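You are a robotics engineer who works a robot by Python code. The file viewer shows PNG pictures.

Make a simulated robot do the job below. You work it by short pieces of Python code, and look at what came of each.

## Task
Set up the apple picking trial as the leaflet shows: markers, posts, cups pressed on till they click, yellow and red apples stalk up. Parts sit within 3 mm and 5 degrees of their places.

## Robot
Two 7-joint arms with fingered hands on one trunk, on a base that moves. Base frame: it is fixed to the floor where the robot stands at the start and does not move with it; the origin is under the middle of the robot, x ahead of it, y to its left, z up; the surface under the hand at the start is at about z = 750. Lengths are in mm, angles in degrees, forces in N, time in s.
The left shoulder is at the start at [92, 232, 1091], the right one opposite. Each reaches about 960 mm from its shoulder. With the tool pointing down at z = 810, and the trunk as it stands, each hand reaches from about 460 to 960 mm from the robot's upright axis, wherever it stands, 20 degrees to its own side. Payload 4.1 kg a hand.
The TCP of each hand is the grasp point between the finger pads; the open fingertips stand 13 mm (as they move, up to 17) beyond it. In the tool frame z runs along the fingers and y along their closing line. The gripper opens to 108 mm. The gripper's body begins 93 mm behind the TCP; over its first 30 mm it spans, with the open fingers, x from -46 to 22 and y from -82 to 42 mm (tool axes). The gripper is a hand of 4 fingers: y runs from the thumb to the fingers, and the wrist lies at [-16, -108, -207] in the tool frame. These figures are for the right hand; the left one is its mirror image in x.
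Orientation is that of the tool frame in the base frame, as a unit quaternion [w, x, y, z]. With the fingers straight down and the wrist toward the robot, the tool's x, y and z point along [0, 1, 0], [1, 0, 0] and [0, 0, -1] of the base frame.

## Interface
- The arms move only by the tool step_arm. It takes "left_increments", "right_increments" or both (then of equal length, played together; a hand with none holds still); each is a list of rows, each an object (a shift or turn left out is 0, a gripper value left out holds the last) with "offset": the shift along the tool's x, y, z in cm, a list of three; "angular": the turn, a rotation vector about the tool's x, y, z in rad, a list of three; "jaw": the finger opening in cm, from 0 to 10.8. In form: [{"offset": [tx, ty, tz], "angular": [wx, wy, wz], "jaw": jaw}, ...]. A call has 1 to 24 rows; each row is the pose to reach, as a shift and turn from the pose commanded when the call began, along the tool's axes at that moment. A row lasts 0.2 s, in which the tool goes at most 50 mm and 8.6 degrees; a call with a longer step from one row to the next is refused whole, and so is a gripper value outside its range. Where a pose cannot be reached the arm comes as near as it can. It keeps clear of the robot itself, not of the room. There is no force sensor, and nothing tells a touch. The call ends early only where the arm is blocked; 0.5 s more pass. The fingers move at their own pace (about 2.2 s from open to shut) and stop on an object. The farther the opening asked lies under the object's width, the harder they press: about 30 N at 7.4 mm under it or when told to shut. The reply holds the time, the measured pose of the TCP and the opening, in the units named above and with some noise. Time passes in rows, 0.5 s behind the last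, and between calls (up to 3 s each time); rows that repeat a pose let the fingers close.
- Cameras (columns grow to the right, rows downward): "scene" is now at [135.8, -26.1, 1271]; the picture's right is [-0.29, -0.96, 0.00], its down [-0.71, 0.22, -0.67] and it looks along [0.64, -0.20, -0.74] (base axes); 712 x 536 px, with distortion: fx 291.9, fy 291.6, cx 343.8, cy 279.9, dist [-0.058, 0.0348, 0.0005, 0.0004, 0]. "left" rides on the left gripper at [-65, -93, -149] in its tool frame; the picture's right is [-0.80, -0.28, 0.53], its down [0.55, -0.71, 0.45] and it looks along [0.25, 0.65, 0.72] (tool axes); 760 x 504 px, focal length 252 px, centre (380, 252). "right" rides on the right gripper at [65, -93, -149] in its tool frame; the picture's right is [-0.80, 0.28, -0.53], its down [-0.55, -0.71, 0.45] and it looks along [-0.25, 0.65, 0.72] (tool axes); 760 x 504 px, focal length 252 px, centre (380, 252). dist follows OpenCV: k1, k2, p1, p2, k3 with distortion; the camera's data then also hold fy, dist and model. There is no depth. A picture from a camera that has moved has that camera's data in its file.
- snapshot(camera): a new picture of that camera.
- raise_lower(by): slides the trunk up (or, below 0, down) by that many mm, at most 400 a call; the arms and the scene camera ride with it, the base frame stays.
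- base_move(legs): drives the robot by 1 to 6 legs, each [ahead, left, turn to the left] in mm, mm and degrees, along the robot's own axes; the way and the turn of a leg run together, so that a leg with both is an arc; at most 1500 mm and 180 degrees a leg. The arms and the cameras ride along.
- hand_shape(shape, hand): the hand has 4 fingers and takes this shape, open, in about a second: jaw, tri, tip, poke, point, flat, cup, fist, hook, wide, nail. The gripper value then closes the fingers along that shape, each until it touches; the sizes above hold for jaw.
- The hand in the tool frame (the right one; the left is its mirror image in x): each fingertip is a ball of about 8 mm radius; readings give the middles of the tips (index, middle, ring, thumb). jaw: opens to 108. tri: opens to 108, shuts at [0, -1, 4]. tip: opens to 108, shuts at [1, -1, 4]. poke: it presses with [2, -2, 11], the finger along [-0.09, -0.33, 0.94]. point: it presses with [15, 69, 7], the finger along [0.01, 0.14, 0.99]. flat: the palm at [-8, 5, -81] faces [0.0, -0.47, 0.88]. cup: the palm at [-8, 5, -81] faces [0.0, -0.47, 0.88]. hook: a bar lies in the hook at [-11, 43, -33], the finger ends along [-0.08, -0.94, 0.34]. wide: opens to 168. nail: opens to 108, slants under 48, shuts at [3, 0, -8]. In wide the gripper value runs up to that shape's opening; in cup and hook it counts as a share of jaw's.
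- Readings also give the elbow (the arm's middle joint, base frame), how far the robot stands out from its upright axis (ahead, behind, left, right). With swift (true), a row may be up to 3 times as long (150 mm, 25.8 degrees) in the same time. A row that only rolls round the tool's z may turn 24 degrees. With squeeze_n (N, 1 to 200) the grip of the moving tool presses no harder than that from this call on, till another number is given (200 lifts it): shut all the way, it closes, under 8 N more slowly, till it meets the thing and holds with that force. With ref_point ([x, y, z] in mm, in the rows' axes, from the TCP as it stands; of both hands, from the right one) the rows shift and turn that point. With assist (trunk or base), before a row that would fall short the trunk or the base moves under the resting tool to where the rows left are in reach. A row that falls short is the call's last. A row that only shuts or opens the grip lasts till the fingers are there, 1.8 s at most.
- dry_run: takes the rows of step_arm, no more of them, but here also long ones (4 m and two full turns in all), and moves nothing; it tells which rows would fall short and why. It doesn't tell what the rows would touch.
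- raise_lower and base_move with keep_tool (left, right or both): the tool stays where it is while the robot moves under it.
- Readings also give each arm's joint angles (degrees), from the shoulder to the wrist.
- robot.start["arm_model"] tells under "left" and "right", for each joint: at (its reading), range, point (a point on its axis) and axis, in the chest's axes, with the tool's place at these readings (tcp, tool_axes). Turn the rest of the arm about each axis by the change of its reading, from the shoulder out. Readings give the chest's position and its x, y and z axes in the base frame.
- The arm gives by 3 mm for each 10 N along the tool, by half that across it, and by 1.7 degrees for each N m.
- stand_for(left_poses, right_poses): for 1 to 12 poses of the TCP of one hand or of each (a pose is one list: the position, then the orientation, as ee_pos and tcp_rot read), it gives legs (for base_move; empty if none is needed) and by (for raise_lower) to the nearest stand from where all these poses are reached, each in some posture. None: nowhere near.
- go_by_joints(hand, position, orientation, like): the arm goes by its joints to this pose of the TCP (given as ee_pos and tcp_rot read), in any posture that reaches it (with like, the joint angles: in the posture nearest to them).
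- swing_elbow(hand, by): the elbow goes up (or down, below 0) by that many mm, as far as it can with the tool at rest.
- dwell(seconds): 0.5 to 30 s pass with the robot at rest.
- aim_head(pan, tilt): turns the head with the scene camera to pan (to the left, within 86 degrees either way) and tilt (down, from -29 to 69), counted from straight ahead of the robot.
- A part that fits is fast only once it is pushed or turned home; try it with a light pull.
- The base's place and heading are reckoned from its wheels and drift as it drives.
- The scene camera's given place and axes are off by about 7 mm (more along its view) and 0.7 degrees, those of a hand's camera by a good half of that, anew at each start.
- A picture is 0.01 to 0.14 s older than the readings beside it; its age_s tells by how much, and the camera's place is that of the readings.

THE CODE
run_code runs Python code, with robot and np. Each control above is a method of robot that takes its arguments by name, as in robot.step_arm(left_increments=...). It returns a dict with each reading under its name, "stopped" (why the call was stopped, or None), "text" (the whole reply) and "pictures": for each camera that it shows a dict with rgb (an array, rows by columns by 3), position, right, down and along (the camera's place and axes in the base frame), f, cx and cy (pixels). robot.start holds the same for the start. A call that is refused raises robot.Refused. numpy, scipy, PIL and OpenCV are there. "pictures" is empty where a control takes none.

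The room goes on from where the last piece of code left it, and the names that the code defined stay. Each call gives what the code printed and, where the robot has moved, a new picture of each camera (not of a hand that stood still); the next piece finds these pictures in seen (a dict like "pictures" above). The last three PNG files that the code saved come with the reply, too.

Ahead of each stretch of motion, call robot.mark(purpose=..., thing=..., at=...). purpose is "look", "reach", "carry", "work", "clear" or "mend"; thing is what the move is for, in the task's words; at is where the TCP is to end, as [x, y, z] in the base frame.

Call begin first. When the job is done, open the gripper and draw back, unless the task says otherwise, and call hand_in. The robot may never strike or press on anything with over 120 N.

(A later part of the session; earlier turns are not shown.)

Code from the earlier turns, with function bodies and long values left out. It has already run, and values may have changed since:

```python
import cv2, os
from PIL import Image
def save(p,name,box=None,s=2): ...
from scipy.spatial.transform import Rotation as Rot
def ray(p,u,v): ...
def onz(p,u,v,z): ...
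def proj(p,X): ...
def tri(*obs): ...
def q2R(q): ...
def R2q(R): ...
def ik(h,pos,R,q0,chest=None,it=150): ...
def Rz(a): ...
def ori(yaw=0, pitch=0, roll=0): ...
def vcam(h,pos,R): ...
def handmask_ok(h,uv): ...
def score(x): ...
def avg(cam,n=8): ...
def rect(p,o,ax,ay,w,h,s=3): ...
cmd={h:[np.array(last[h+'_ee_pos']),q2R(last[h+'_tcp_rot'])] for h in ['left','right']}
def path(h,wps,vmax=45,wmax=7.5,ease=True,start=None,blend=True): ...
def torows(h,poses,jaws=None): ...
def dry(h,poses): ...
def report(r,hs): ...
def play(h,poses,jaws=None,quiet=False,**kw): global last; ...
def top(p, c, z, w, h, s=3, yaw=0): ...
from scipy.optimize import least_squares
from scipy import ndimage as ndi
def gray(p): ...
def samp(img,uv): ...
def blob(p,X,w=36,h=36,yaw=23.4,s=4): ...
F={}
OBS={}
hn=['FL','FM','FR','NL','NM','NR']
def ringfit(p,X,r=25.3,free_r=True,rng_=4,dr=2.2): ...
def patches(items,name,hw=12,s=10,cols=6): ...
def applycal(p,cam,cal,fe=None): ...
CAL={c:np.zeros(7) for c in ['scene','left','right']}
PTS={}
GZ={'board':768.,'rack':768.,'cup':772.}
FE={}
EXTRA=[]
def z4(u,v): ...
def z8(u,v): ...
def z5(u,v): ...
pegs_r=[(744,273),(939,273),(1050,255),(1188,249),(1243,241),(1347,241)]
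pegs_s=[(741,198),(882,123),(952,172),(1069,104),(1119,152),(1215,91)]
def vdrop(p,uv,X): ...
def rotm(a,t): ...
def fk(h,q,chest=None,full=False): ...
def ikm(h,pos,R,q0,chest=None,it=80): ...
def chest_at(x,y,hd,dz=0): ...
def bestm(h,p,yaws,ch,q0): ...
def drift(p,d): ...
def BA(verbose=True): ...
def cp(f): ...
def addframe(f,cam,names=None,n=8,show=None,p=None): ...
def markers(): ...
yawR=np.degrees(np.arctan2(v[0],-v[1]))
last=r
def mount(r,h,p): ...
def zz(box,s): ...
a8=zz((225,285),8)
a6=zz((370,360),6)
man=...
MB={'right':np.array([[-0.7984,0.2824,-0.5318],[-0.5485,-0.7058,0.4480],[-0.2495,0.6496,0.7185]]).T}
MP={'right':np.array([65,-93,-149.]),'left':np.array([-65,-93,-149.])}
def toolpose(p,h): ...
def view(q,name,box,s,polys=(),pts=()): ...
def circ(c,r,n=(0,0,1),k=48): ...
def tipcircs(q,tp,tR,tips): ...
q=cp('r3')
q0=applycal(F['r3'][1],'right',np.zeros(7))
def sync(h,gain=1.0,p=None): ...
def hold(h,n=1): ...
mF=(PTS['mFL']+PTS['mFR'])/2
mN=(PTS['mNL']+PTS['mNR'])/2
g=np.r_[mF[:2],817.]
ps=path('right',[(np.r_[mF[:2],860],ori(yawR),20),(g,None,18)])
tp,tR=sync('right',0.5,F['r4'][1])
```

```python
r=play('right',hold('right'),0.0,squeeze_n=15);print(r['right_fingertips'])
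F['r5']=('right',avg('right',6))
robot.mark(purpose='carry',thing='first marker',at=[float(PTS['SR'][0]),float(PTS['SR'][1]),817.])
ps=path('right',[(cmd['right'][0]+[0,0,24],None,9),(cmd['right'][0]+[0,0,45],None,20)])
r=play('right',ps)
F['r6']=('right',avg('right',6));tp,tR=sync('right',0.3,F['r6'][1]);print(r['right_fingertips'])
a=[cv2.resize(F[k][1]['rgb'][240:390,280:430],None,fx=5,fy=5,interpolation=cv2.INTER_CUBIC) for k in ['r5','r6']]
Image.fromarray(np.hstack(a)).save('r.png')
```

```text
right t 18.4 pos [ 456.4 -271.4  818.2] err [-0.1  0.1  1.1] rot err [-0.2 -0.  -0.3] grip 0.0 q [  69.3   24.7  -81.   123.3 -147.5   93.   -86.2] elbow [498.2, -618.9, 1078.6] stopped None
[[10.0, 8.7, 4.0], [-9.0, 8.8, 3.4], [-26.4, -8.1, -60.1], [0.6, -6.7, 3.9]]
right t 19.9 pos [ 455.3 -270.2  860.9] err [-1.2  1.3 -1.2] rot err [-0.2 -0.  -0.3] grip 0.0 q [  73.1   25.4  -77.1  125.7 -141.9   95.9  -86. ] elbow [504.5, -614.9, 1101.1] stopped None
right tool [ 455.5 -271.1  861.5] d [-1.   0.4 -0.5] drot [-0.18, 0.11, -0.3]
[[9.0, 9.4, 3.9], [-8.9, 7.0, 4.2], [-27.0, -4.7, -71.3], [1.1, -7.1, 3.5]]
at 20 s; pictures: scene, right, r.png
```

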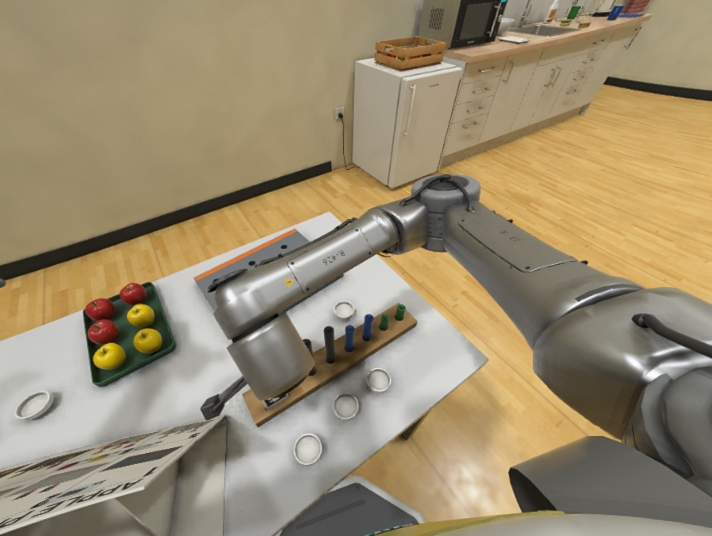

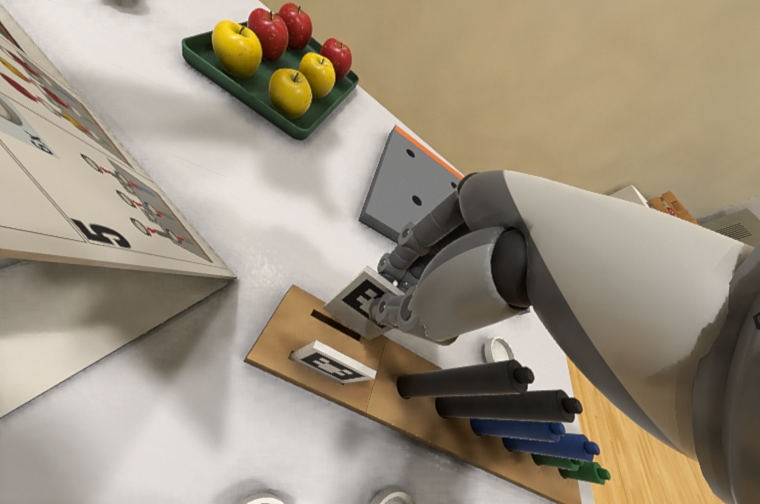

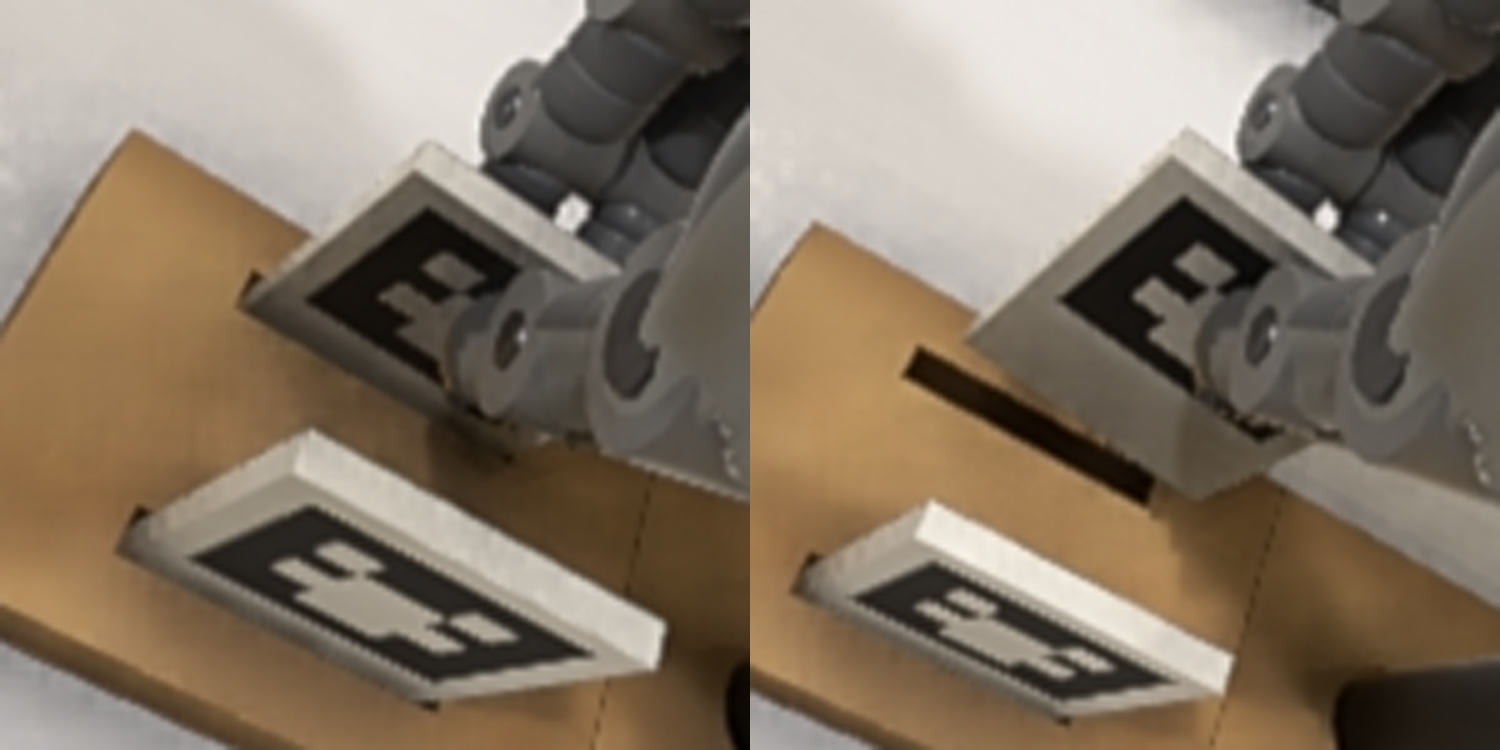

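```python
def fimg(q):
    return (q['f32'] if 'f32' in q else q['rgb'].astype(np.float32))
def findedges(q,X,Tn,rng_=3.,pol=None,mode='rgb'):
    uv=proj(q,X);t=proj(q,X+Tn*0.2)-uv;t/=np.linalg.norm(t,axis=1)[:,None];n=np.c_[t[:,1],-t[:,0]]
    s=np.arange(-rng_-1,rng_+1.01,.2);im=fimg(q)
    prof=0
    for o in (-.7,0,.7):
        pts=uv[:,None,:]+n[:,None,:]*s[None,:,None]+t[:,None,:]*o
        prof=prof+np.stack([samp(im[...,c],pts) for c in range(3)],-1)/3
    d=ndi.gaussian_filter1d(prof,2.5,axis=1,order=1,mode='nearest')*5
    m=np.linalg.norm(d,axis=2)/1.73
    if pol is not None:
        gm=d.mean(2)*pol[:,None];m=np.where(pol[:,None]!=0,gm,m)
    mm=m[:,5:-5]*np.exp(-0.5*(s[5:-5]/(rng_*1.2))**2);i=mm.argmax(1)+5;k=np.arange(len(X))
    for _ in range(3):
        i=np.clip(i+(m[k,i+1]>m[k,i]).astype(int)-(m[k,i-1]>m[k,i]).astype(int),1,len(s)-2)
    a,b,c=m[k,i-1],m[k,i],m[k,i+1];off=s[i]+.2*np.clip(.5*(a-c)/np.minimum(a-2*b+c,-1e-6),-1,1)
    return uv+n*off[:,None],n,b
def edgefit(qs,model,x0,prior=None,rngs=(4,2.5,1.5,1.2),thr=4,sig=0.25,ret=False):
    """model(x,i)->(X,T,pol) sample points for camera i"""
    x=np.array(x0,float)
    for rg in rngs:
        E=[]
        for i,q in enumerate(qs):
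            X,Tn,pol=model(x,i);E.append(findedges(q,X,Tn,rg,pol))
        def res(y):
            r=[((proj(q,model(y,i)[0])-E[i][0])*E[i][1]).sum(1)*np.clip((E[i][2]-thr/2)/thr,0,1)/sig for i,q in enumerate(qs)]
            if prior is not None:r.append(np.atleast_1d(prior(y)))
            return np.concatenate(r)
        o=least_squares(res,x,loss='cauchy',f_scale=1.5*max(1,rg/1.5),x_scale='jac');x=o.x
    sd=np.sqrt(np.diag(np.linalg.pinv(o.jac.T@o.jac)))
    print('fit rms px',round(float(np.sqrt(np.median(o.fun**2))*sig*1.48),2),'n',len(o.fun),'x',np.round(x,2).tolist(),'sd',np.round(sd,2).tolist())
    return (x,E) if ret else x
def seg(a,b,pol=0,t0=.08,t1=.92,n=12):
    a=np.array(a,float);b=np.array(b,float);t=np.linspace(t0,t1,n)
    return a+np.outer(t,b-a),np.tile((b-a)/np.linalg.norm(b-a),(n,1)),np.full(n,pol)
def cat(ss,R=None,p=None):
    X,Tn,pol=[np.concatenate(a) for a in zip(*ss)]
    if R is not None:X=X@R.T+p;Tn=Tn@R.T
    return X,Tn,pol
def Rv(v): return Rot.from_rotvec(np.radians(v)).as_matrix()
# marker frame = tool-like frame: x left, y away from robot, z down; origin at the middle of the top face
def mk_segs(W,H,T,S,m,kind):
    y=-T/2;w=W/2;s=S/2
    if kind=='stand':
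        return [seg((w,y,0),(-w,y,0)),seg((w,-y,0),(-w,-y,0)),seg((w,y,0),(w,y,50)),seg((w,-y,0),(w,-y,50)),seg((-w,y,0),(-w,y,50)),seg((w,y,0),(w,-y,0),n=3,t0=.3,t1=.7),seg((-w,y,0),(-w,-y,0),n=3,t0=.3,t1=.7),
                seg((s,y,m),(-s,y,m)),seg((s,y,m+S),(-s,y,m+S)),seg((s,y,m),(s,y,m+S)),seg((-s,y,m),(-s,y,m+S))]
    return [seg((w,y,0),(-w,y,0),t1=.7),seg((w,y,0),(w,y,H)),seg((w,y,H),(-w,y,H),n=20),seg((-w,y,H),(-w,y,H-22),n=6),
            seg((s,y,m),(-s,y,m),t1=.4,n=8),seg((s,y,m+S),(-s,y,m+S),t1=.55,n=8),seg((s,y,m),(s,y,m+S))]
qs=[cp('r3'),cp('r4'),cp('r6')]
mod=lambda x,i:cat(mk_segs(x[6],70,x[7],x[8],x[9],'stand'),ori(yawR)@Rv(x[3:6]),x[:3])
for q in qs:
    x=edgefit([q],mod,np.r_[mN,0,0,0,50,5,40,5],prior=lambda x:np.r_[(x[6]-50)/.02,(x[2]-mN[2])/5])
X=mod(x,0)[0];view(qs[2],'l.png',(280,320,390,400),10,pts=X)
```

```text
fit rms px 0.17 n 116 x [418.55, -282.02, 828.53, -1.99, -1.62, 0.31, 50.0, 5.85, 40.0, 2.38] sd [0.2, 0.15, 0.61, 0.16, 0.26, 0.17, 0.02, 0.1, 0.22, 0.55]
fit rms px 0.19 n 116 x [421.84, -284.41, 820.65, -0.42, -0.58, 0.23, 50.0, 7.44, 41.84, 0.22] sd [0.29, 0.16, 0.63, 0.12, 0.2, 0.13, 0.02, 0.09, 0.22, 0.2]
fit rms px 0.2 n 116 x [421.51, -283.49, 820.54, -0.22, -0.32, 0.23, 50.0, 6.89, 41.21, 0.32] sd [0.36, 0.2, 1.03, 0.13, 0.23, 0.15, 0.02, 0.11, 0.22, 0.3]
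at 20 s; pictures: l.png
```

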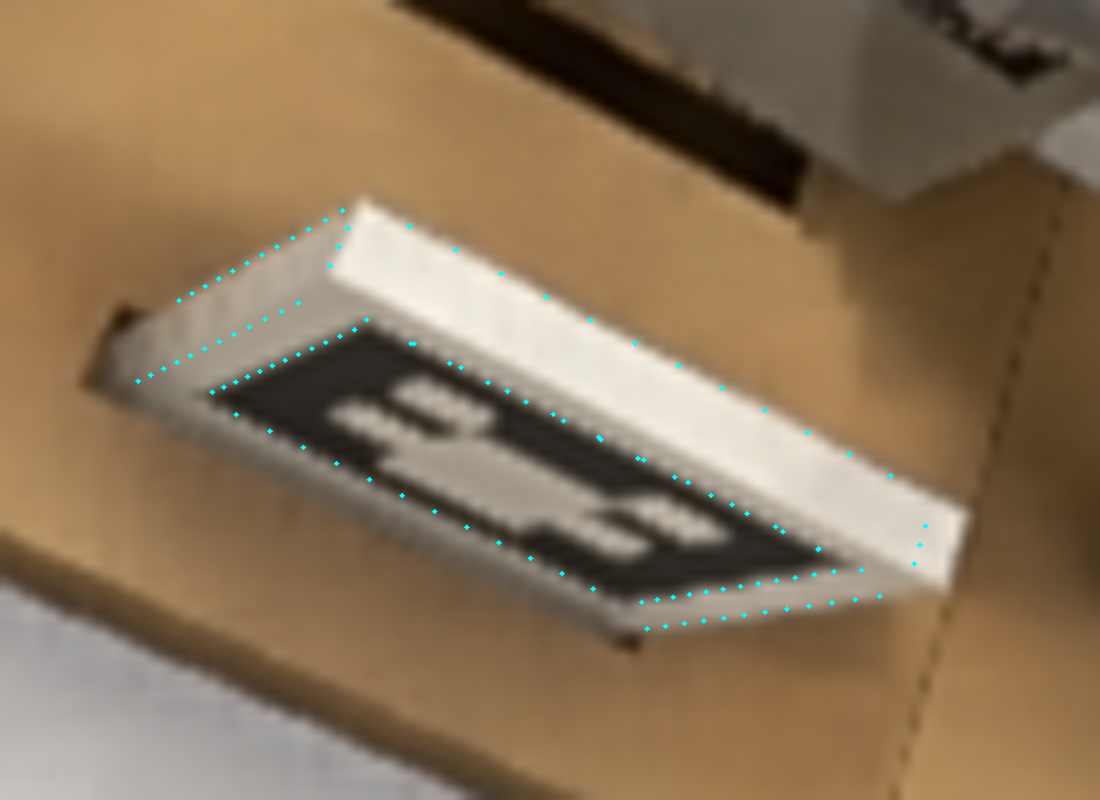

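```python
def mk_pts(W,H,T,S,m):
    y=-T/2;w=W/2;s=S/2
    return dict(TLf=(w,y,0),TLb=(w,-y,0),TRf=(-w,y,0),TRb=(-w,-y,0),BLf=(w,y,H),BRf=(-w,y,H),sTL=(s,y,m),sTR=(-s,y,m),sBL=(s,y,m+S),sBR=(-s,y,m+S))
b6=zz((250,230),6);pk={k:b6(*v) for k,v in dict(TLf=(533,626),TLb=(556,574),TRf=(969,864),TRb=(980,812),sTL=(556,666),sTR=(897,848),sBL=(409,733),sBR=(705,880)).items()}
def res(x):
    M=mk_pts(x[6],70,x[7],x[8],x[9]);R=ori(yawR)@Rv(x[3:6])
    return np.r_[np.concatenate([proj(qs[1],R@np.array(M[k])+x[:3])[0]-pk[k] for k in pk])/.3,(x[2]-mN[2])/.5,x[3:5]/.5]
o=least_squares(res,np.r_[mN,0,0,0,50,5,40,5]);print(np.round(o.x,2).tolist(),o.fun)
x=edgefit(qs,mod,o.x,rngs=(1,1,.8))
b5=zz((280,240),5);pk={k:b5(v[0]-750,v[1]) for k,v in dict(TLf=(1174,157),TLb=(1187,128),BLf=(966,343),BRf=(1199,499),sTL=(1183,195),sBL=(1057,298),sBR=(1266,442)).items()}
MK=x[6:].copy()
tp,tR=toolpose(F['r6'][1],'right');q=cp('r6')
def res(x):
    M=mk_pts(MK[0],x[6],*MK[1:]);R=tR@Rv(x[3:6]);p=tp+tR@x[:3]
    return np.r_[np.concatenate([proj(q,R@np.array(M[k])+p)[0]-pk[k] for k in pk])/.3]
o=least_squares(res,np.r_[0,0,-12,0,0,0,70]);print(np.round(o.x,2).tolist(),o.fun)
hm=lambda x,i:cat(mk_segs(MK[0],x[6],*MK[1:],'held'),tR@Rv(x[3:6]),tp+tR@x[:3])
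xh=edgefit([q],hm,o.x,rngs=(1,1,.8))
view(q,'l.png',(315,255,415,350),10,pts=hm(xh,0)[0])
print('bottom centre in tool',xh[:3]+Rv(xh[3:6])@[0,0,xh[6]])
```

```text
[418.94, -282.9, 829.28, 0.1, -0.51, 0.35, 49.84, 5.16, 39.77, 5.33] [ 0.1  0.8 -0.4  0.5  0.4  0.2  0.3 -0.6  0.2 -0.8  0.  -0.1  0.5 -0.8 -1.2  0.7 -0.   0.2 -1. ]
fit rms px 0.33 n 342 x [419.2, -282.68, 828.74, -0.16, 0.09, -0.12, 50.9, 5.12, 40.46, 5.78] sd [0.13, 0.11, 0.31, 0.08, 0.15, 0.08, 0.15, 0.05, 0.15, 0.17]
[0.39, 2.31, -12.95, 1.2, -1.31, 5.12, 76.36] [-1.  -1.   0.4 -0.1 -1.2 -0.9  0.6  0.5  0.3  1.1  1.8  1.1 -0.8 -0.8]
fit rms px 0.13 n 78 x [-0.06, 3.63, -10.75, 2.08, -1.05, 5.78, 76.14] sd [0.27, 0.58, 0.85, 0.26, 0.13, 0.26, 0.39]
bottom centre in tool [-1.3  0.8 65.3]
at 20 s; pictures: l.png
```

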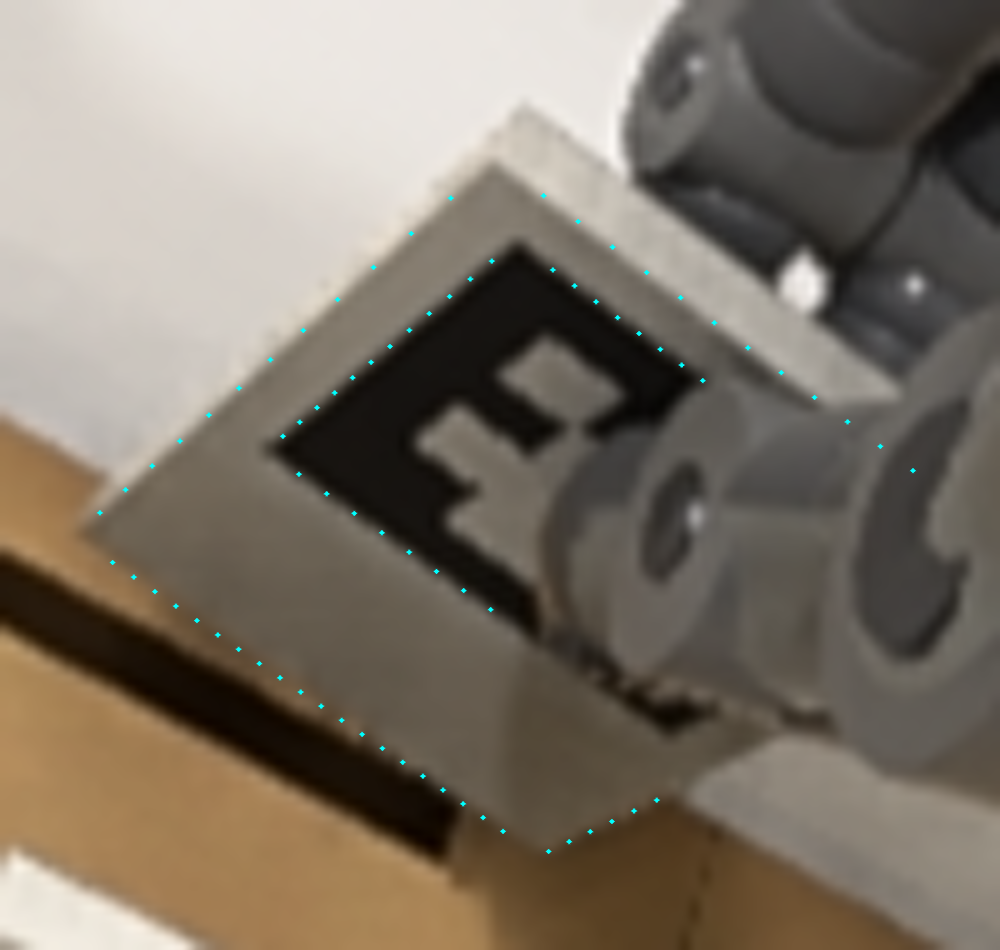

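```python
MK=np.array([50.3,5,40.2,5.3]);MH=75
def fit_held_marker(f,x0,yc=0.55,rngs=(1.5,1,.8),show=None):
    tp,tR=toolpose(F[f][1],'right');q=cp(f)
    def hm(x,i):
        ss=mk_segs(MK[0],MH,*MK[1:],'held');y=-2.5
        ss[0]=seg((MK[0]/2,y,0),(-MK[0]/2,y,0),t1=.55)
        return cat(ss,tR@Rv(x[3:6]),tp+tR@x[:3])
    x=edgefit([q],hm,x0[:6],rngs=rngs,prior=lambda x:((x[:3]+Rv(x[3:6])@[0,0,4-x[2]])[1]-yc)/.3)
    print('bottom centre in tool',np.round(x[:3]+Rv(x[3:6])@[0,0,MH],2).tolist())
    return x,hm(x,0)[0]
xh,_=fit_held_marker('r6',xh)
def tool_for(Rt,pt,Rrel,prel):
    R=Rt@Rrel.T;return np.array(pt)-R@prel,R
v=PTS['FR']-PTS['FL'];yawB=np.degrees(np.arctan2(v[0],-v[1]));print(yawB)
Rrel=Rv(xh[3:6]);prel=xh[:3]+Rrel@[0,0,MH]
pa,Ra=tool_for(ori(yawB),PTS['SR']+[0,0,14],Rrel,prel);print(pa)
ps=path('right',[(np.array([570,-275,875.]),Rz(5)@cmd['right'][1],35),(pa+[-25,25,20],Ra,40),(pa,Ra,25)])
print(dry('right',ps+[(pa-[0,0,35],Ra)])['text'])
```

```text
fit rms px 0.12 n 79 x [1.03, 1.54, -13.5, 1.77, -0.96, 5.5] sd [0.23, 0.49, 0.73, 0.18, 0.13, 0.24]
bottom centre in tool [-0.11, -0.84, 61.45]
22.768037584760613
[ 705.1 -417.1  848.5]
every row is in reach
right fingertips at the last pose, as now bent (base frame): [[708.0, -404.0, 811.0], [716.0, -421.0, 811.0], [712.0, -444.0, 885.0], [698.0, -419.0, 811.0]]
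at 20 s; pictures: scene
```

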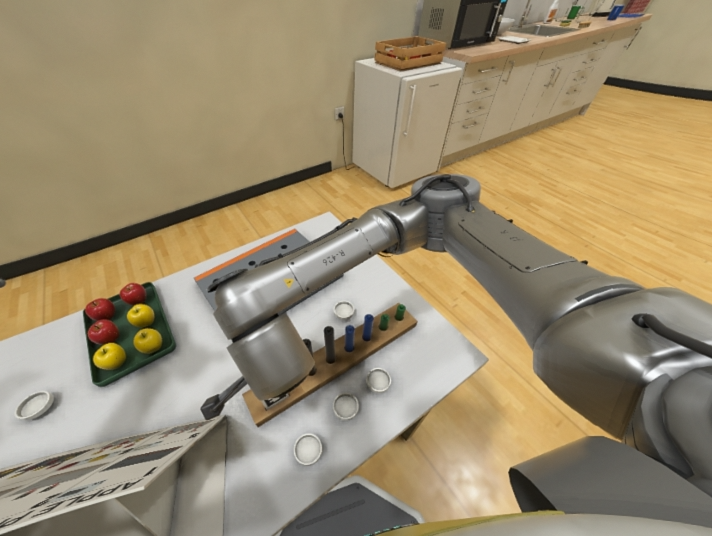

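```python
def in_rack(f,x0,prior=None):
    tp,tR=toolpose(F[f][1],'right');q=cp(f);w=MK[0]/2;s=MK[2]/2;m=MK[3];S_=MK[2];y=-2.5
    ss=[seg((w,y,0),(-w,y,0),t1=.55),seg((w,y,0),(w,y,45)),seg((s,y,m),(-s,y,m),t1=.4,n=8),seg((s,y,m+S_),(-s,y,m+S_),t1=.55,n=8),seg((s,y,m),(s,y,m+S_))]
    return edgefit([q],lambda x,i:cat(ss,tR@Rv(x[3:6]),tp+tR@x[:3]),x0,rngs=(1.5,1,.8),prior=prior)
tp,tR=toolpose(F['r4'][1],'right');mt=np.r_[mF[:2],828.7];x0=np.r_[tR.T@(mt-tp),np.degrees(Rot.from_matrix(tR.T@ori(yawR)).as_rotvec())];print(np.round(x0,2).tolist())
for f in ['r4','r5']:
    print(toolpose(F[f][1],'right')[0])
    in_rack(f,x0);in_rack(f,x0,lambda x:(x[2]-x0[2])/.1)
tp,tR=toolpose(F['r6'][1],'right');q=cp('r6')
for zt_ in (-11.6,-12.5):
    x=edgefit([q],lambda x,i:cat(mk_segs(MK[0],x[6],*MK[1:],'held'),tR@Rv(x[3:6]),tp+tR@x[:3]),np.r_[xh,75],rngs=(1,.8),prior=lambda x:(x[2]-zt_)/.1)
    print(x[:3]+Rv(x[3:6])@[0,0,x[6]])
# rack slot, now empty
def slot_segs(L,Wd): 
    a,b=L/2,Wd/2
    return [seg((a,b,0),(-a,b,0),n=20),seg((a,-b,0),(-a,-b,0),n=20),seg((a,b,0),(a,-b,0),n=4,t0=.3,t1=.7),seg((-a,b,0),(-a,-b,0),n=4,t0=.3,t1=.7)]
x=edgefit([q],lambda x,i:cat(slot_segs(x[3],x[4]),ori(x[2]),np.r_[x[:2],GZ['rack']]),np.r_[mF[:2],yawR,53,6.4],rngs=(2,1))
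```

```text
[0.94, 1.02, -11.59, -0.36, 0.18, -0.38]
[ 456.1 -272.1  817.1]
fit rms px 0.06 n 52 x [1.78, 0.99, -12.32, -2.65, -2.04, 0.74] sd [0.7, 1.6, 2.36, 0.49, 0.26, 0.44]
fit rms px 0.06 n 53 x [1.56, 1.48, -11.59, -2.5, -1.99, 0.73] sd [0.1, 0.11, 0.1, 0.12, 0.21, 0.44]
[ 456.1 -272.4  817.3]
fit rms px 0.03 n 52 x [1.59, -0.09, -14.59, -0.83, -0.64, 1.66] sd [0.67, 1.53, 2.23, 0.51, 0.27, 0.41]
fit rms px 0.07 n 53 x [0.69, 1.96, -11.6, -0.16, -0.39, 1.58] sd [0.09, 0.11, 0.1, 0.12, 0.21, 0.41]
fit rms px 0.14 n 79 x [0.47, 2.82, -11.61, 2.25, -0.96, 5.81, 74.76] sd [0.09, 0.1, 0.1, 0.13, 0.13, 0.21, 0.33]
[-0.6 -0.2 63.1]
fit rms px 0.13 n 79 x [0.75, 2.23, -12.5, 2.03, -0.98, 5.62, 75.04] sd [0.09, 0.1, 0.1, 0.13, 0.13, 0.2, 0.34]
[-0.4 -0.5 62.5]
fit rms px 0.9 n 48 x [456.87, -270.84, 16.96, 53.0, 5.34] sd [213424.9, 162247.25, 70.8, 288448.24, 451999.88]
at 20 s; pictures: none, as the robot has not moved
```

```python
def edgefit(qs,model,x0,prior=None,rngs=(4,2.5,1.5,1.2),thr=4,sig=0.25,ret=False,quiet=False):
    x=np.array(x0,float)
    for rg in rngs:
        E=[]
        for i,q in enumerate(qs):
            X,Tn,pol=model(x,i);E.append(findedges(q,X,Tn,rg,pol))
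        w0=np.concatenate([np.clip((e_[2]-thr/2)/thr,0,1) for e_ in E]);w=w0.copy()
        raw=lambda y:np.concatenate([((proj(q,model(y,i)[0])-E[i][0])*E[i][1]).sum(1) for i,q in enumerate(qs)])
        def res(y):
            r=[raw(y)*w/sig]
            if prior is not None:r.append(np.atleast_1d(prior(y)))
            return np.concatenate(r)
        for k in range(4):
            o=least_squares(res,x,max_nfev=8);x=o.x;rr=raw(x)
            sc=max(0.15,1.48*np.median(np.abs(rr[w0>.5]))) if (w0>.5).any() else 1
            w=w0/(1+(rr/(2.5*sc))**2)
    sd=np.sqrt(np.diag(np.linalg.pinv(o.jac.T@o.jac)))
    if not quiet:print('fit rms px',round(float(1.48*np.median(np.abs(rr[w0>.5]))),2),'n',int((w>.5).sum()),'/',len(w),'x',np.round(x,2).tolist(),'sd',np.round(sd,2).tolist())
    return (x,E) if ret else x
x=edgefit([q],lambda x,i:cat(slot_segs(x[3],x[4]),ori(x[2]),np.r_[x[:2],GZ['rack']]),np.r_[mF[:2],yawR,53,6.4],rngs=(2,1))
r=play('right',ps)
F['r7']=('right',avg('right',8));tp,tR=sync('right',0.5,F['r7'][1])
g=addframe('r7','right',hn+['SL'])
xh2,X=fit_held_marker('r7',xh,yc=1.3)
q=cp('r7');slot=lambda c:np.array([[26,3,0],[-26,3,0],[-26,-3,0],[26,-3,0],[26,3,0]])@ori(yawB).T+c
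view(q,'r.png',(280,250,420,370),9,[slot(PTS['SR'])],X)
```

```text
fit rms px 0.07 n 48 / 48 x [457.91, -270.79, 17.13, 54.17, 6.68] sd [0.05, 0.09, 0.17, 0.18, 0.08]
right t 22.4 pos [ 704.2 -418.7  848.8] err [-0.9 -1.6  0.3] rot err [-0.3 -0.3 -0.3] grip 0.0 q [  70.4   50.9  -76.6   92.9 -121.    45.4 -139.5] elbow [454.1, -768.0, 1150.4] stopped None
right tool [ 705.1 -419.5  850.7] d [-0.  -2.4  2.2] drot [-0.18, -0.32, -0.16]
r7 FL [276.2 121.1] 19.6 [3.1 1.9] ok
r7 FM [346.7 178.3] 19.5 [3.5 0.8] ok
r7 FR [419.  244.2] 17.0 [  0.6 -25.8] NO
r7 NL [232.7 174.8] 20.2 [2.4 1.3] ok
r7 NM [324.8 243. ] 19.8 [2.7 0.3] ok
r7 NR [404.8 307.5] 19.9 [-1.4 -5.5] ok
r7 SL [233.8 251.8] 5.4 [2.1 0.7] ok
fit rms px 0.1 n 77 / 78 x [1.0, 2.11, -12.73, 2.42, -0.33, 4.18] sd [0.14, 0.26, 0.39, 0.1, 0.12, 0.18]
bottom centre in tool [0.68, -1.07, 62.2]
at 22 s; pictures: scene, right, r.png
```

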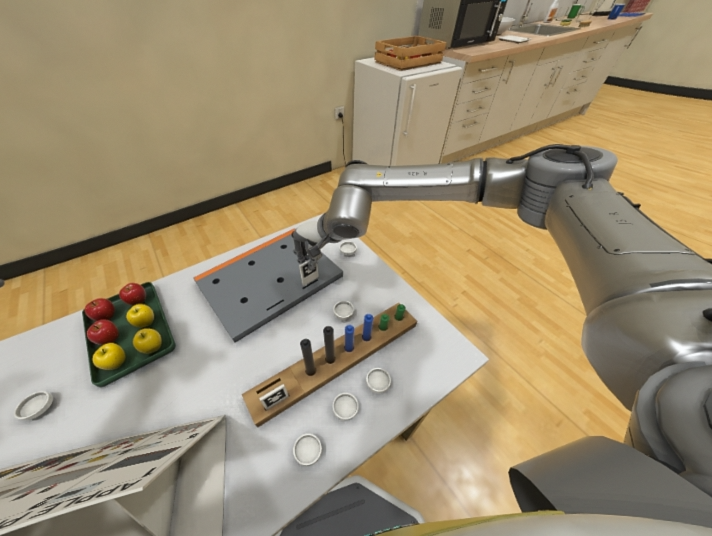

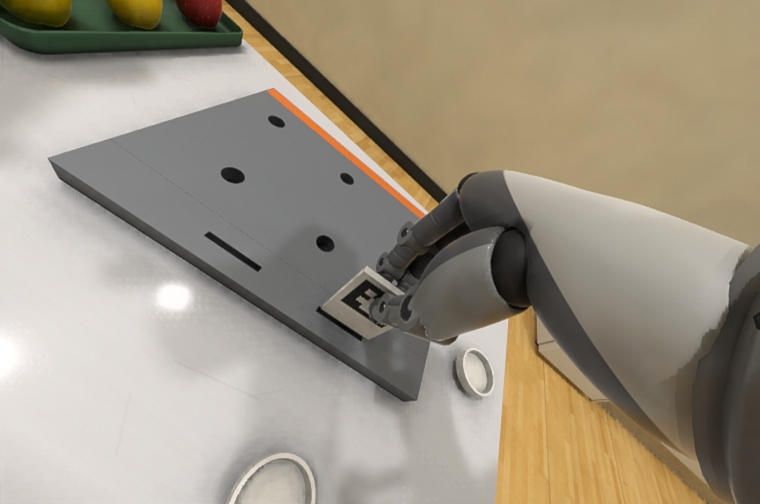

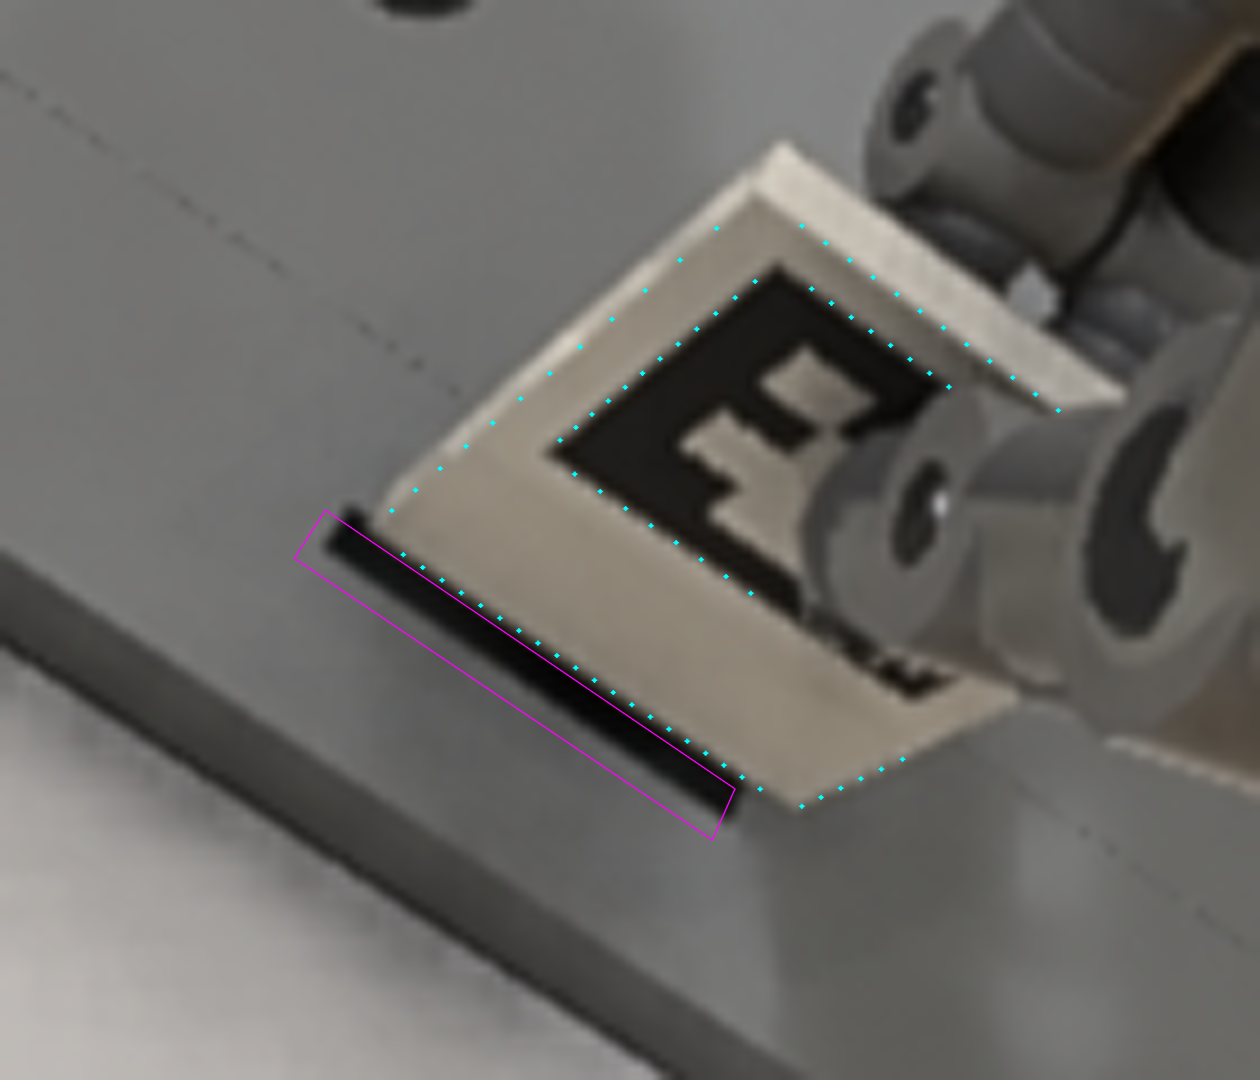

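```python
OBS.pop(('r7','NR'))
q=cp('r7')
it=[('r7',n,proj(q,PTS[n])[0]) for n in ['bNL','bFL','bNR']];print(it)
patches(it,'l.png',cols=3)
x=edgefit([q],lambda x,i:cat(slot_segs(x[3],x[4]),ori(x[2]),np.r_[x[:2],GZ['board']]),np.r_[PTS['SL'][:2]+[2.1,.7],yawB,51,5.5],rngs=(2,1))
def holefit(q,X,r=9.8,arc=(0,360),quiet=False,fix_r=False,rngs=(2,1)):
    th=np.radians(np.linspace(*arc,40,endpoint=False));D=np.c_[np.cos(th),np.sin(th),0*th];Tn=np.c_[-np.sin(th),np.cos(th),0*th]
    return edgefit([q],lambda x,i:(np.r_[x[:2],X[2]]+D*x[2],Tn,np.zeros(40)),np.r_[X[:2],r],rngs=rngs,quiet=quiet,prior=(lambda x:(x[2]-r)/.02) if fix_r else None)
for n in ['FL','FM','NL','NM']: holefit(q,PTS[n]+[2.6,.8,0])
u,sz,sc,Y=ringfit(q,PTS['c1'],rng_=5);print(u,sz,sc,Y-PTS['c1']);OBS[('r7','c1')]=(u,.35)
save(q,'r.png',(195,150,345,280),9)
```

```text
[('r7', 'bNL', array([ 45.2, 159.8])), ('r7', 'bFL', array([271.9,  88.9])), ('r7', 'bNR', array([413.5, 400.7]))]
fit rms px 0.03 n 48 / 48 x [665.12, -313.77, 22.75, 51.08, 5.51] sd [0.04, 0.07, 0.16, 0.15, 0.07]
fit rms px 0.09 n 40 / 40 x [794.5, -166.26, 9.91] sd [0.1, 0.1, 0.06]
fit rms px 0.12 n 40 / 40 x [837.44, -268.7, 9.87] sd [0.11, 0.09, 0.07]
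fit rms px 0.1 n 40 / 40 x [704.09, -237.14, 10.15] sd [0.06, 0.07, 0.04]
fit rms px 0.1 n 40 / 40 x [747.04, -339.61, 10.05] sd [0.07, 0.07, 0.05]
[478.8 370.9] 24.74133341589189 25.0 [ 2.7 -2.2  0. ]
at 22 s; pictures: l.png, r.png
```

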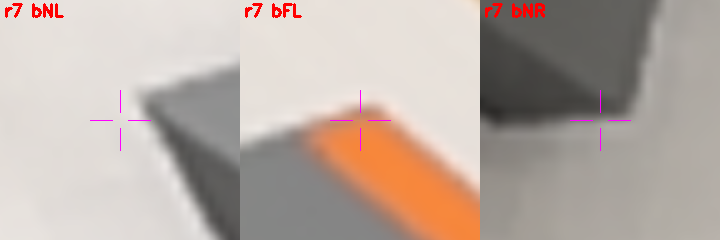

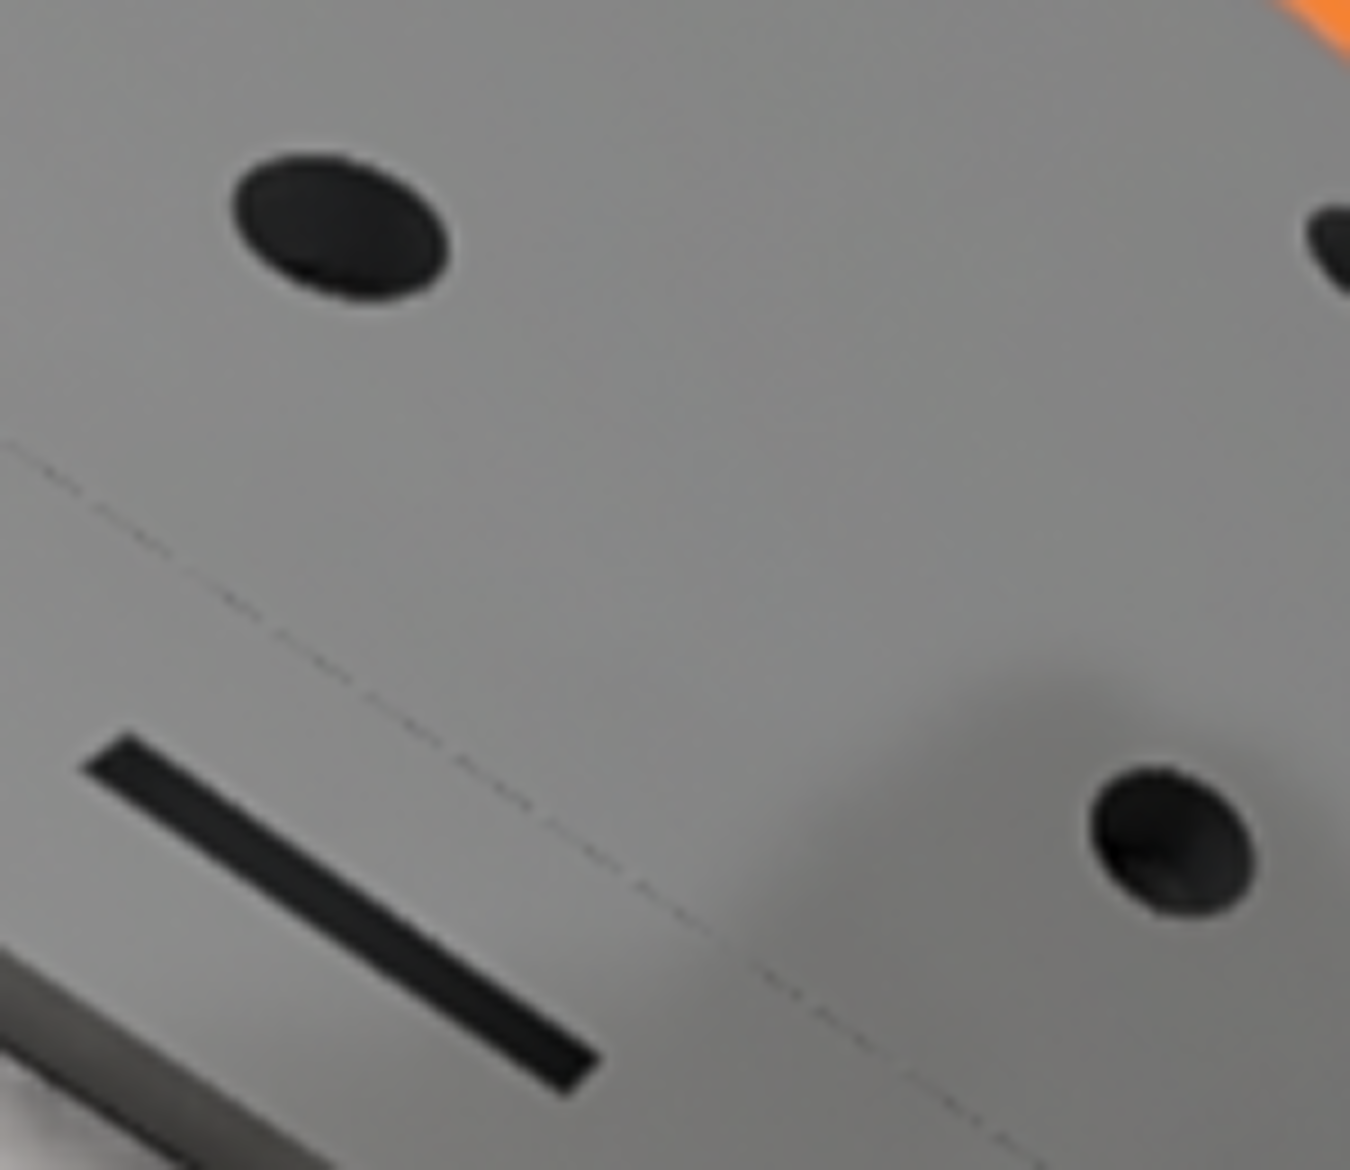

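```python
OBS[('r7','bNL')]=(np.array([47.0,157.3]),.6);OBS[('r7','bFL')]=(np.array([273.2,87.1]),.5);OBS[('r7','bNR')]=(np.array([416.3,400.5]),.5)
FSIG=np.array([.9,.9,.9,.1,.1,.1])
for f in ['r4','r6']: addframe(f,'right',['FL','NL','c2'] if f=='r6' else ['FL','NL'])
EXTRA[:]=[lambda cal,fe,pts,gz:np.array([np.linalg.norm(pts[a]-pts[b])-110 for a,b in [('FL','FM'),('FM','FR'),('NL','NM'),('NM','NR'),('SL','SR')]])/.3]
BA(False)
for f in FE: 
    if f[0]=='r':print(f,np.round(FE[f],2).tolist())
Bo=PTS['NM'].copy();v=PTS['FR']-PTS['FL']+PTS['NR']-PTS['NL'];yawB=np.degrees(np.arctan2(v[0],-v[1]));print(yawB)
for n in hn+['SL','SR','bNL','bFL','bNR']: print(n,PTS[n],np.round(Rz(yawB).T@(PTS[n]-Bo),2).tolist())
```

```text
r4 FL [425.6 134.4] 18.0 [-0.4 -0.7] NO
r4 NL [434.8 182.9] 18.8 [-0.2 -0.5] ok
r6 FL [410.2 152.8] 18.4 [ 1.8 -0.2] ok
r6 NL [416.5 200.1] 19.0 [ 1.6 -0.3] ok
r6 c2 [503.3 354.3] 24.3 [ 1.2 -0.5] NO
cost 82.2 n 235 drift [1.0, -6.56, 0.22]
scene [-1.69, -0.58, 11.89, -0.69, 0.15, 0.07, 0.08] sd [1.96, 1.71, 2.31, 0.11, 0.11, 0.11, 0.25]
left [-0.06, -0.81, -2.53, 0.2, -0.06, -0.1, -0.01] sd [2.07, 1.58, 1.98, 0.14, 0.16, 0.14, 0.15]
right [-4.56, 1.25, 7.51, -0.39, -0.34, 0.22, -0.11] sd [1.25, 1.87, 1.48, 0.09, 0.11, 0.12, 0.14]
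{'board': (774.6, 1.7), 'rack': (774.9, 1.7), 'cup': (773.4, 1.6)}
outliers {}
r0 [0.41, -0.38, -0.9, 0.03, -0.01, 0.04]
r1 [-0.49, 0.51, -0.06, -0.05, -0.02, -0.02]
r2 [0.06, -0.15, -0.14, -0.01, -0.01, 0.06]
r3 [0.28, -0.19, 0.82, 0.02, 0.05, -0.05]
r4 [0.22, -0.24, -0.11, 0.02, 0.02, 0.0]
r6 [-0.13, 0.22, 0.02, -0.02, -0.02, -0.01]
r7 [-0.74, 0.36, 0.59, -0.02, -0.03, -0.01]
22.876174480442263
FL [ 791.6 -167.3  774.5] [109.97, 139.99, -0.07]
FM [ 834.4 -268.6  774.6] [110.0, 29.98, -0.04]
FR [ 877.1 -370.   774.6] [110.01, -80.01, -0.04]
NL [ 701.9 -237.7  774.6] [-0.03, 109.99, -0.02]
NM [ 744.7 -339.   774.6] [0.0, 0.0, 0.0]
NR [ 787.4 -440.5  774.6] [-0.07, -110.07, -0.05]
SL [ 663.5 -314.   774.6] [-65.07, 54.59, -0.02]
SR [ 706.3 -415.2  774.6] [-65.0, -55.28, -0.03]
bNL [ 594.8 -201.9  774.6] [-84.76, 184.58, -0.05]
bFL [ 823.9 -106.1  774.6] [163.51, 183.86, -0.01]
bNR [ 726.3 -514.4  774.6] [-85.11, -154.42, -0.04]
at 22 s; pictures: none, as the robot has not moved
```

```python
BM=dict(FL=(110,140),FM=(110,30),FR=(110,-80),NL=(0,110),NM=(0,0),NR=(0,-110),SL=(-65,54.7),SR=(-65,-55.3))
Bo=np.array([744.7,-339.05,774.6]);yawB=22.87
def B(n,z=0): 
    v=BM[n] if isinstance(n,str) else n
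    return Bo+Rz(yawB)@np.array([v[0],v[1],z],float)
def toB(X): return Rz(yawB).T@(np.array(X)-Bo)
def cseg(c,r,a0=0,a1=360,n=30):
    th=np.radians(np.linspace(a0,a1,n,endpoint=False))
    return np.array(c)+r*np.c_[np.cos(th),np.sin(th),0*th],np.c_[-np.sin(th),np.cos(th),0*th],np.zeros(n)
def boardfit(f,holes,slots=(),edges=(),extra=(),quiet=False):
    cam,p=F[f];FE.pop(f,None);q=cp(f)
    def model(x,i):
        ss=[cseg(B(n),x[6]) for n in holes]
        for n in slots: ss.append(cat(slot_segs(50.8+2*(x[6]-9.9),5.5+2*(x[6]-9.9)),ori(yawB),B(n)))
        for a,b in edges: ss.append(seg(B(a),B(b),n=25))
        ss+=list(extra)
        X,Tn,pol=cat(ss);R=Rv(x[3:6]);c=q['position']
        return (X-c)@R.T+c+x[:3],Tn@R.T,pol
    x=edgefit([q],model,np.r_[np.zeros(6),9.9],prior=lambda x:np.r_[x[:3]/1.2,x[3:6]/.12,(x[6]-9.9)/.15],rngs=(4,2,1),quiet=quiet)
    # turn the found motion of the board into the opposite motion of the camera
    R=Rv(x[3:6]);C=np.c_[q['right'],q['down'],q['along']]
    pos=q['position']-R.T@x[:3];C2=R.T@C
    C0=np.c_[p['right'],p['down'],p['along']];U,_,Vt=np.linalg.svd(C0);C0=U@Vt
    FE[f]=np.r_[C0.T@(pos-p['position']),np.degrees(Rot.from_matrix(C0.T@C2).as_rotvec())]-CAL[cam][:6]
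    return cp(f)
def tooltrue(f):
    h,p=F[f];q=cp(f);C=np.c_[q['right'],q['down'],q['along']]
    C0=C@Rv(CAL[h][3:6]).T;pos=q['position']-C0@CAL[h][:3];R=C0@MB[h].T
    return pos-R@MP[h],R
def fit_held_marker(f,x0,yc=1.3,rngs=(1.5,1,.8),H=MH):
    tp,tR=tooltrue(f);q=cp(f)
    def hm(x,i):
        ss=mk_segs(MK[0],H,*MK[1:],'held');y=-2.5
        ss[0]=seg((MK[0]/2,y,0),(-MK[0]/2,y,0),t1=.55)
        return cat(ss,tR@Rv(x[3:6]),tp+tR@x[:3])
    x=edgefit([q],hm,x0[:6],rngs=rngs,prior=lambda x:((x[:3]+Rv(x[3:6])@[0,0,4-x[2]])[1]-yc)/.5)
    pb=tp+tR@(x[:3]+Rv(x[3:6])@[0,0,H]);Rm=tR@Rv(x[3:6])
    print('bottom in tool',np.round(x[:3]+Rv(x[3:6])@[0,0,H],2).tolist(),'on board',np.round(toB(pb),2).tolist(),'rot vs board',np.round(np.degrees(Rot.from_matrix(ori(yawB).T@Rm).as_rotvec()),2).tolist())
    return x,hm(x,0)[0],pb,Rm
q=boardfit('r7',['FL','FM','NL','NM'],['SL'],[((-85,150),(-85,-120))])
print(tooltrue('r7')[0],toolpose(F['r7'][1],'right')[0],cmd['right'][0])
for yc in (0.5,1.3,2):xh2,X,pb,Rm=fit_held_marker('r7',xh2,yc=yc)
sl=lambda n:np.array([[25.4,2.75,0],[-25.4,2.75,0],[-25.4,-2.75,0],[25.4,-2.75,0],[25.4,2.75,0]])@ori(yawB).T+B(n)
view(q,'r.png',(300,280,400,355),12,[sl('SR')],X)
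sc=avg('scene',8);save(sc,'s.png',(270,225,350,305),12)
```

```text
fit rms px 0.08 n 188 / 193 x [0.16, 0.19, 1.53, -0.09, 0.02, -0.02, 9.9] sd [0.19, 0.22, 0.28, 0.05, 0.05, 0.03, 0.02]
[ 704.9 -419.4  849.2] [ 705.1 -419.5  850.7] [ 705.1 -418.3  849.6]
fit rms px 0.1 n 75 / 78 x [2.46, 1.64, -13.93, 2.26, -0.47, 4.1] sd [0.17, 0.36, 0.52, 0.12, 0.12, 0.19]
bottom in tool [1.95, -1.33, 61.01] on board [-67.22, -55.86, 13.61] rot vs board [0.21, 0.23, -1.17]
fit rms px 0.09 n 77 / 78 x [2.28, 2.08, -13.28, 2.4, -0.51, 4.19] sd [0.17, 0.35, 0.52, 0.12, 0.12, 0.18]
bottom in tool [1.72, -1.07, 61.65] on board [-66.92, -56.06, 12.99] rot vs board [0.35, 0.19, -1.08]
fit rms px 0.1 n 77 / 78 x [2.11, 2.48, -12.71, 2.52, -0.55, 4.27] sd [0.17, 0.35, 0.52, 0.12, 0.12, 0.19]
bottom in tool [1.52, -0.85, 62.21] on board [-66.65, -56.22, 12.43] rot vs board [0.48, 0.15, -1.0]
at 22 s; pictures: r.png, s.png
```

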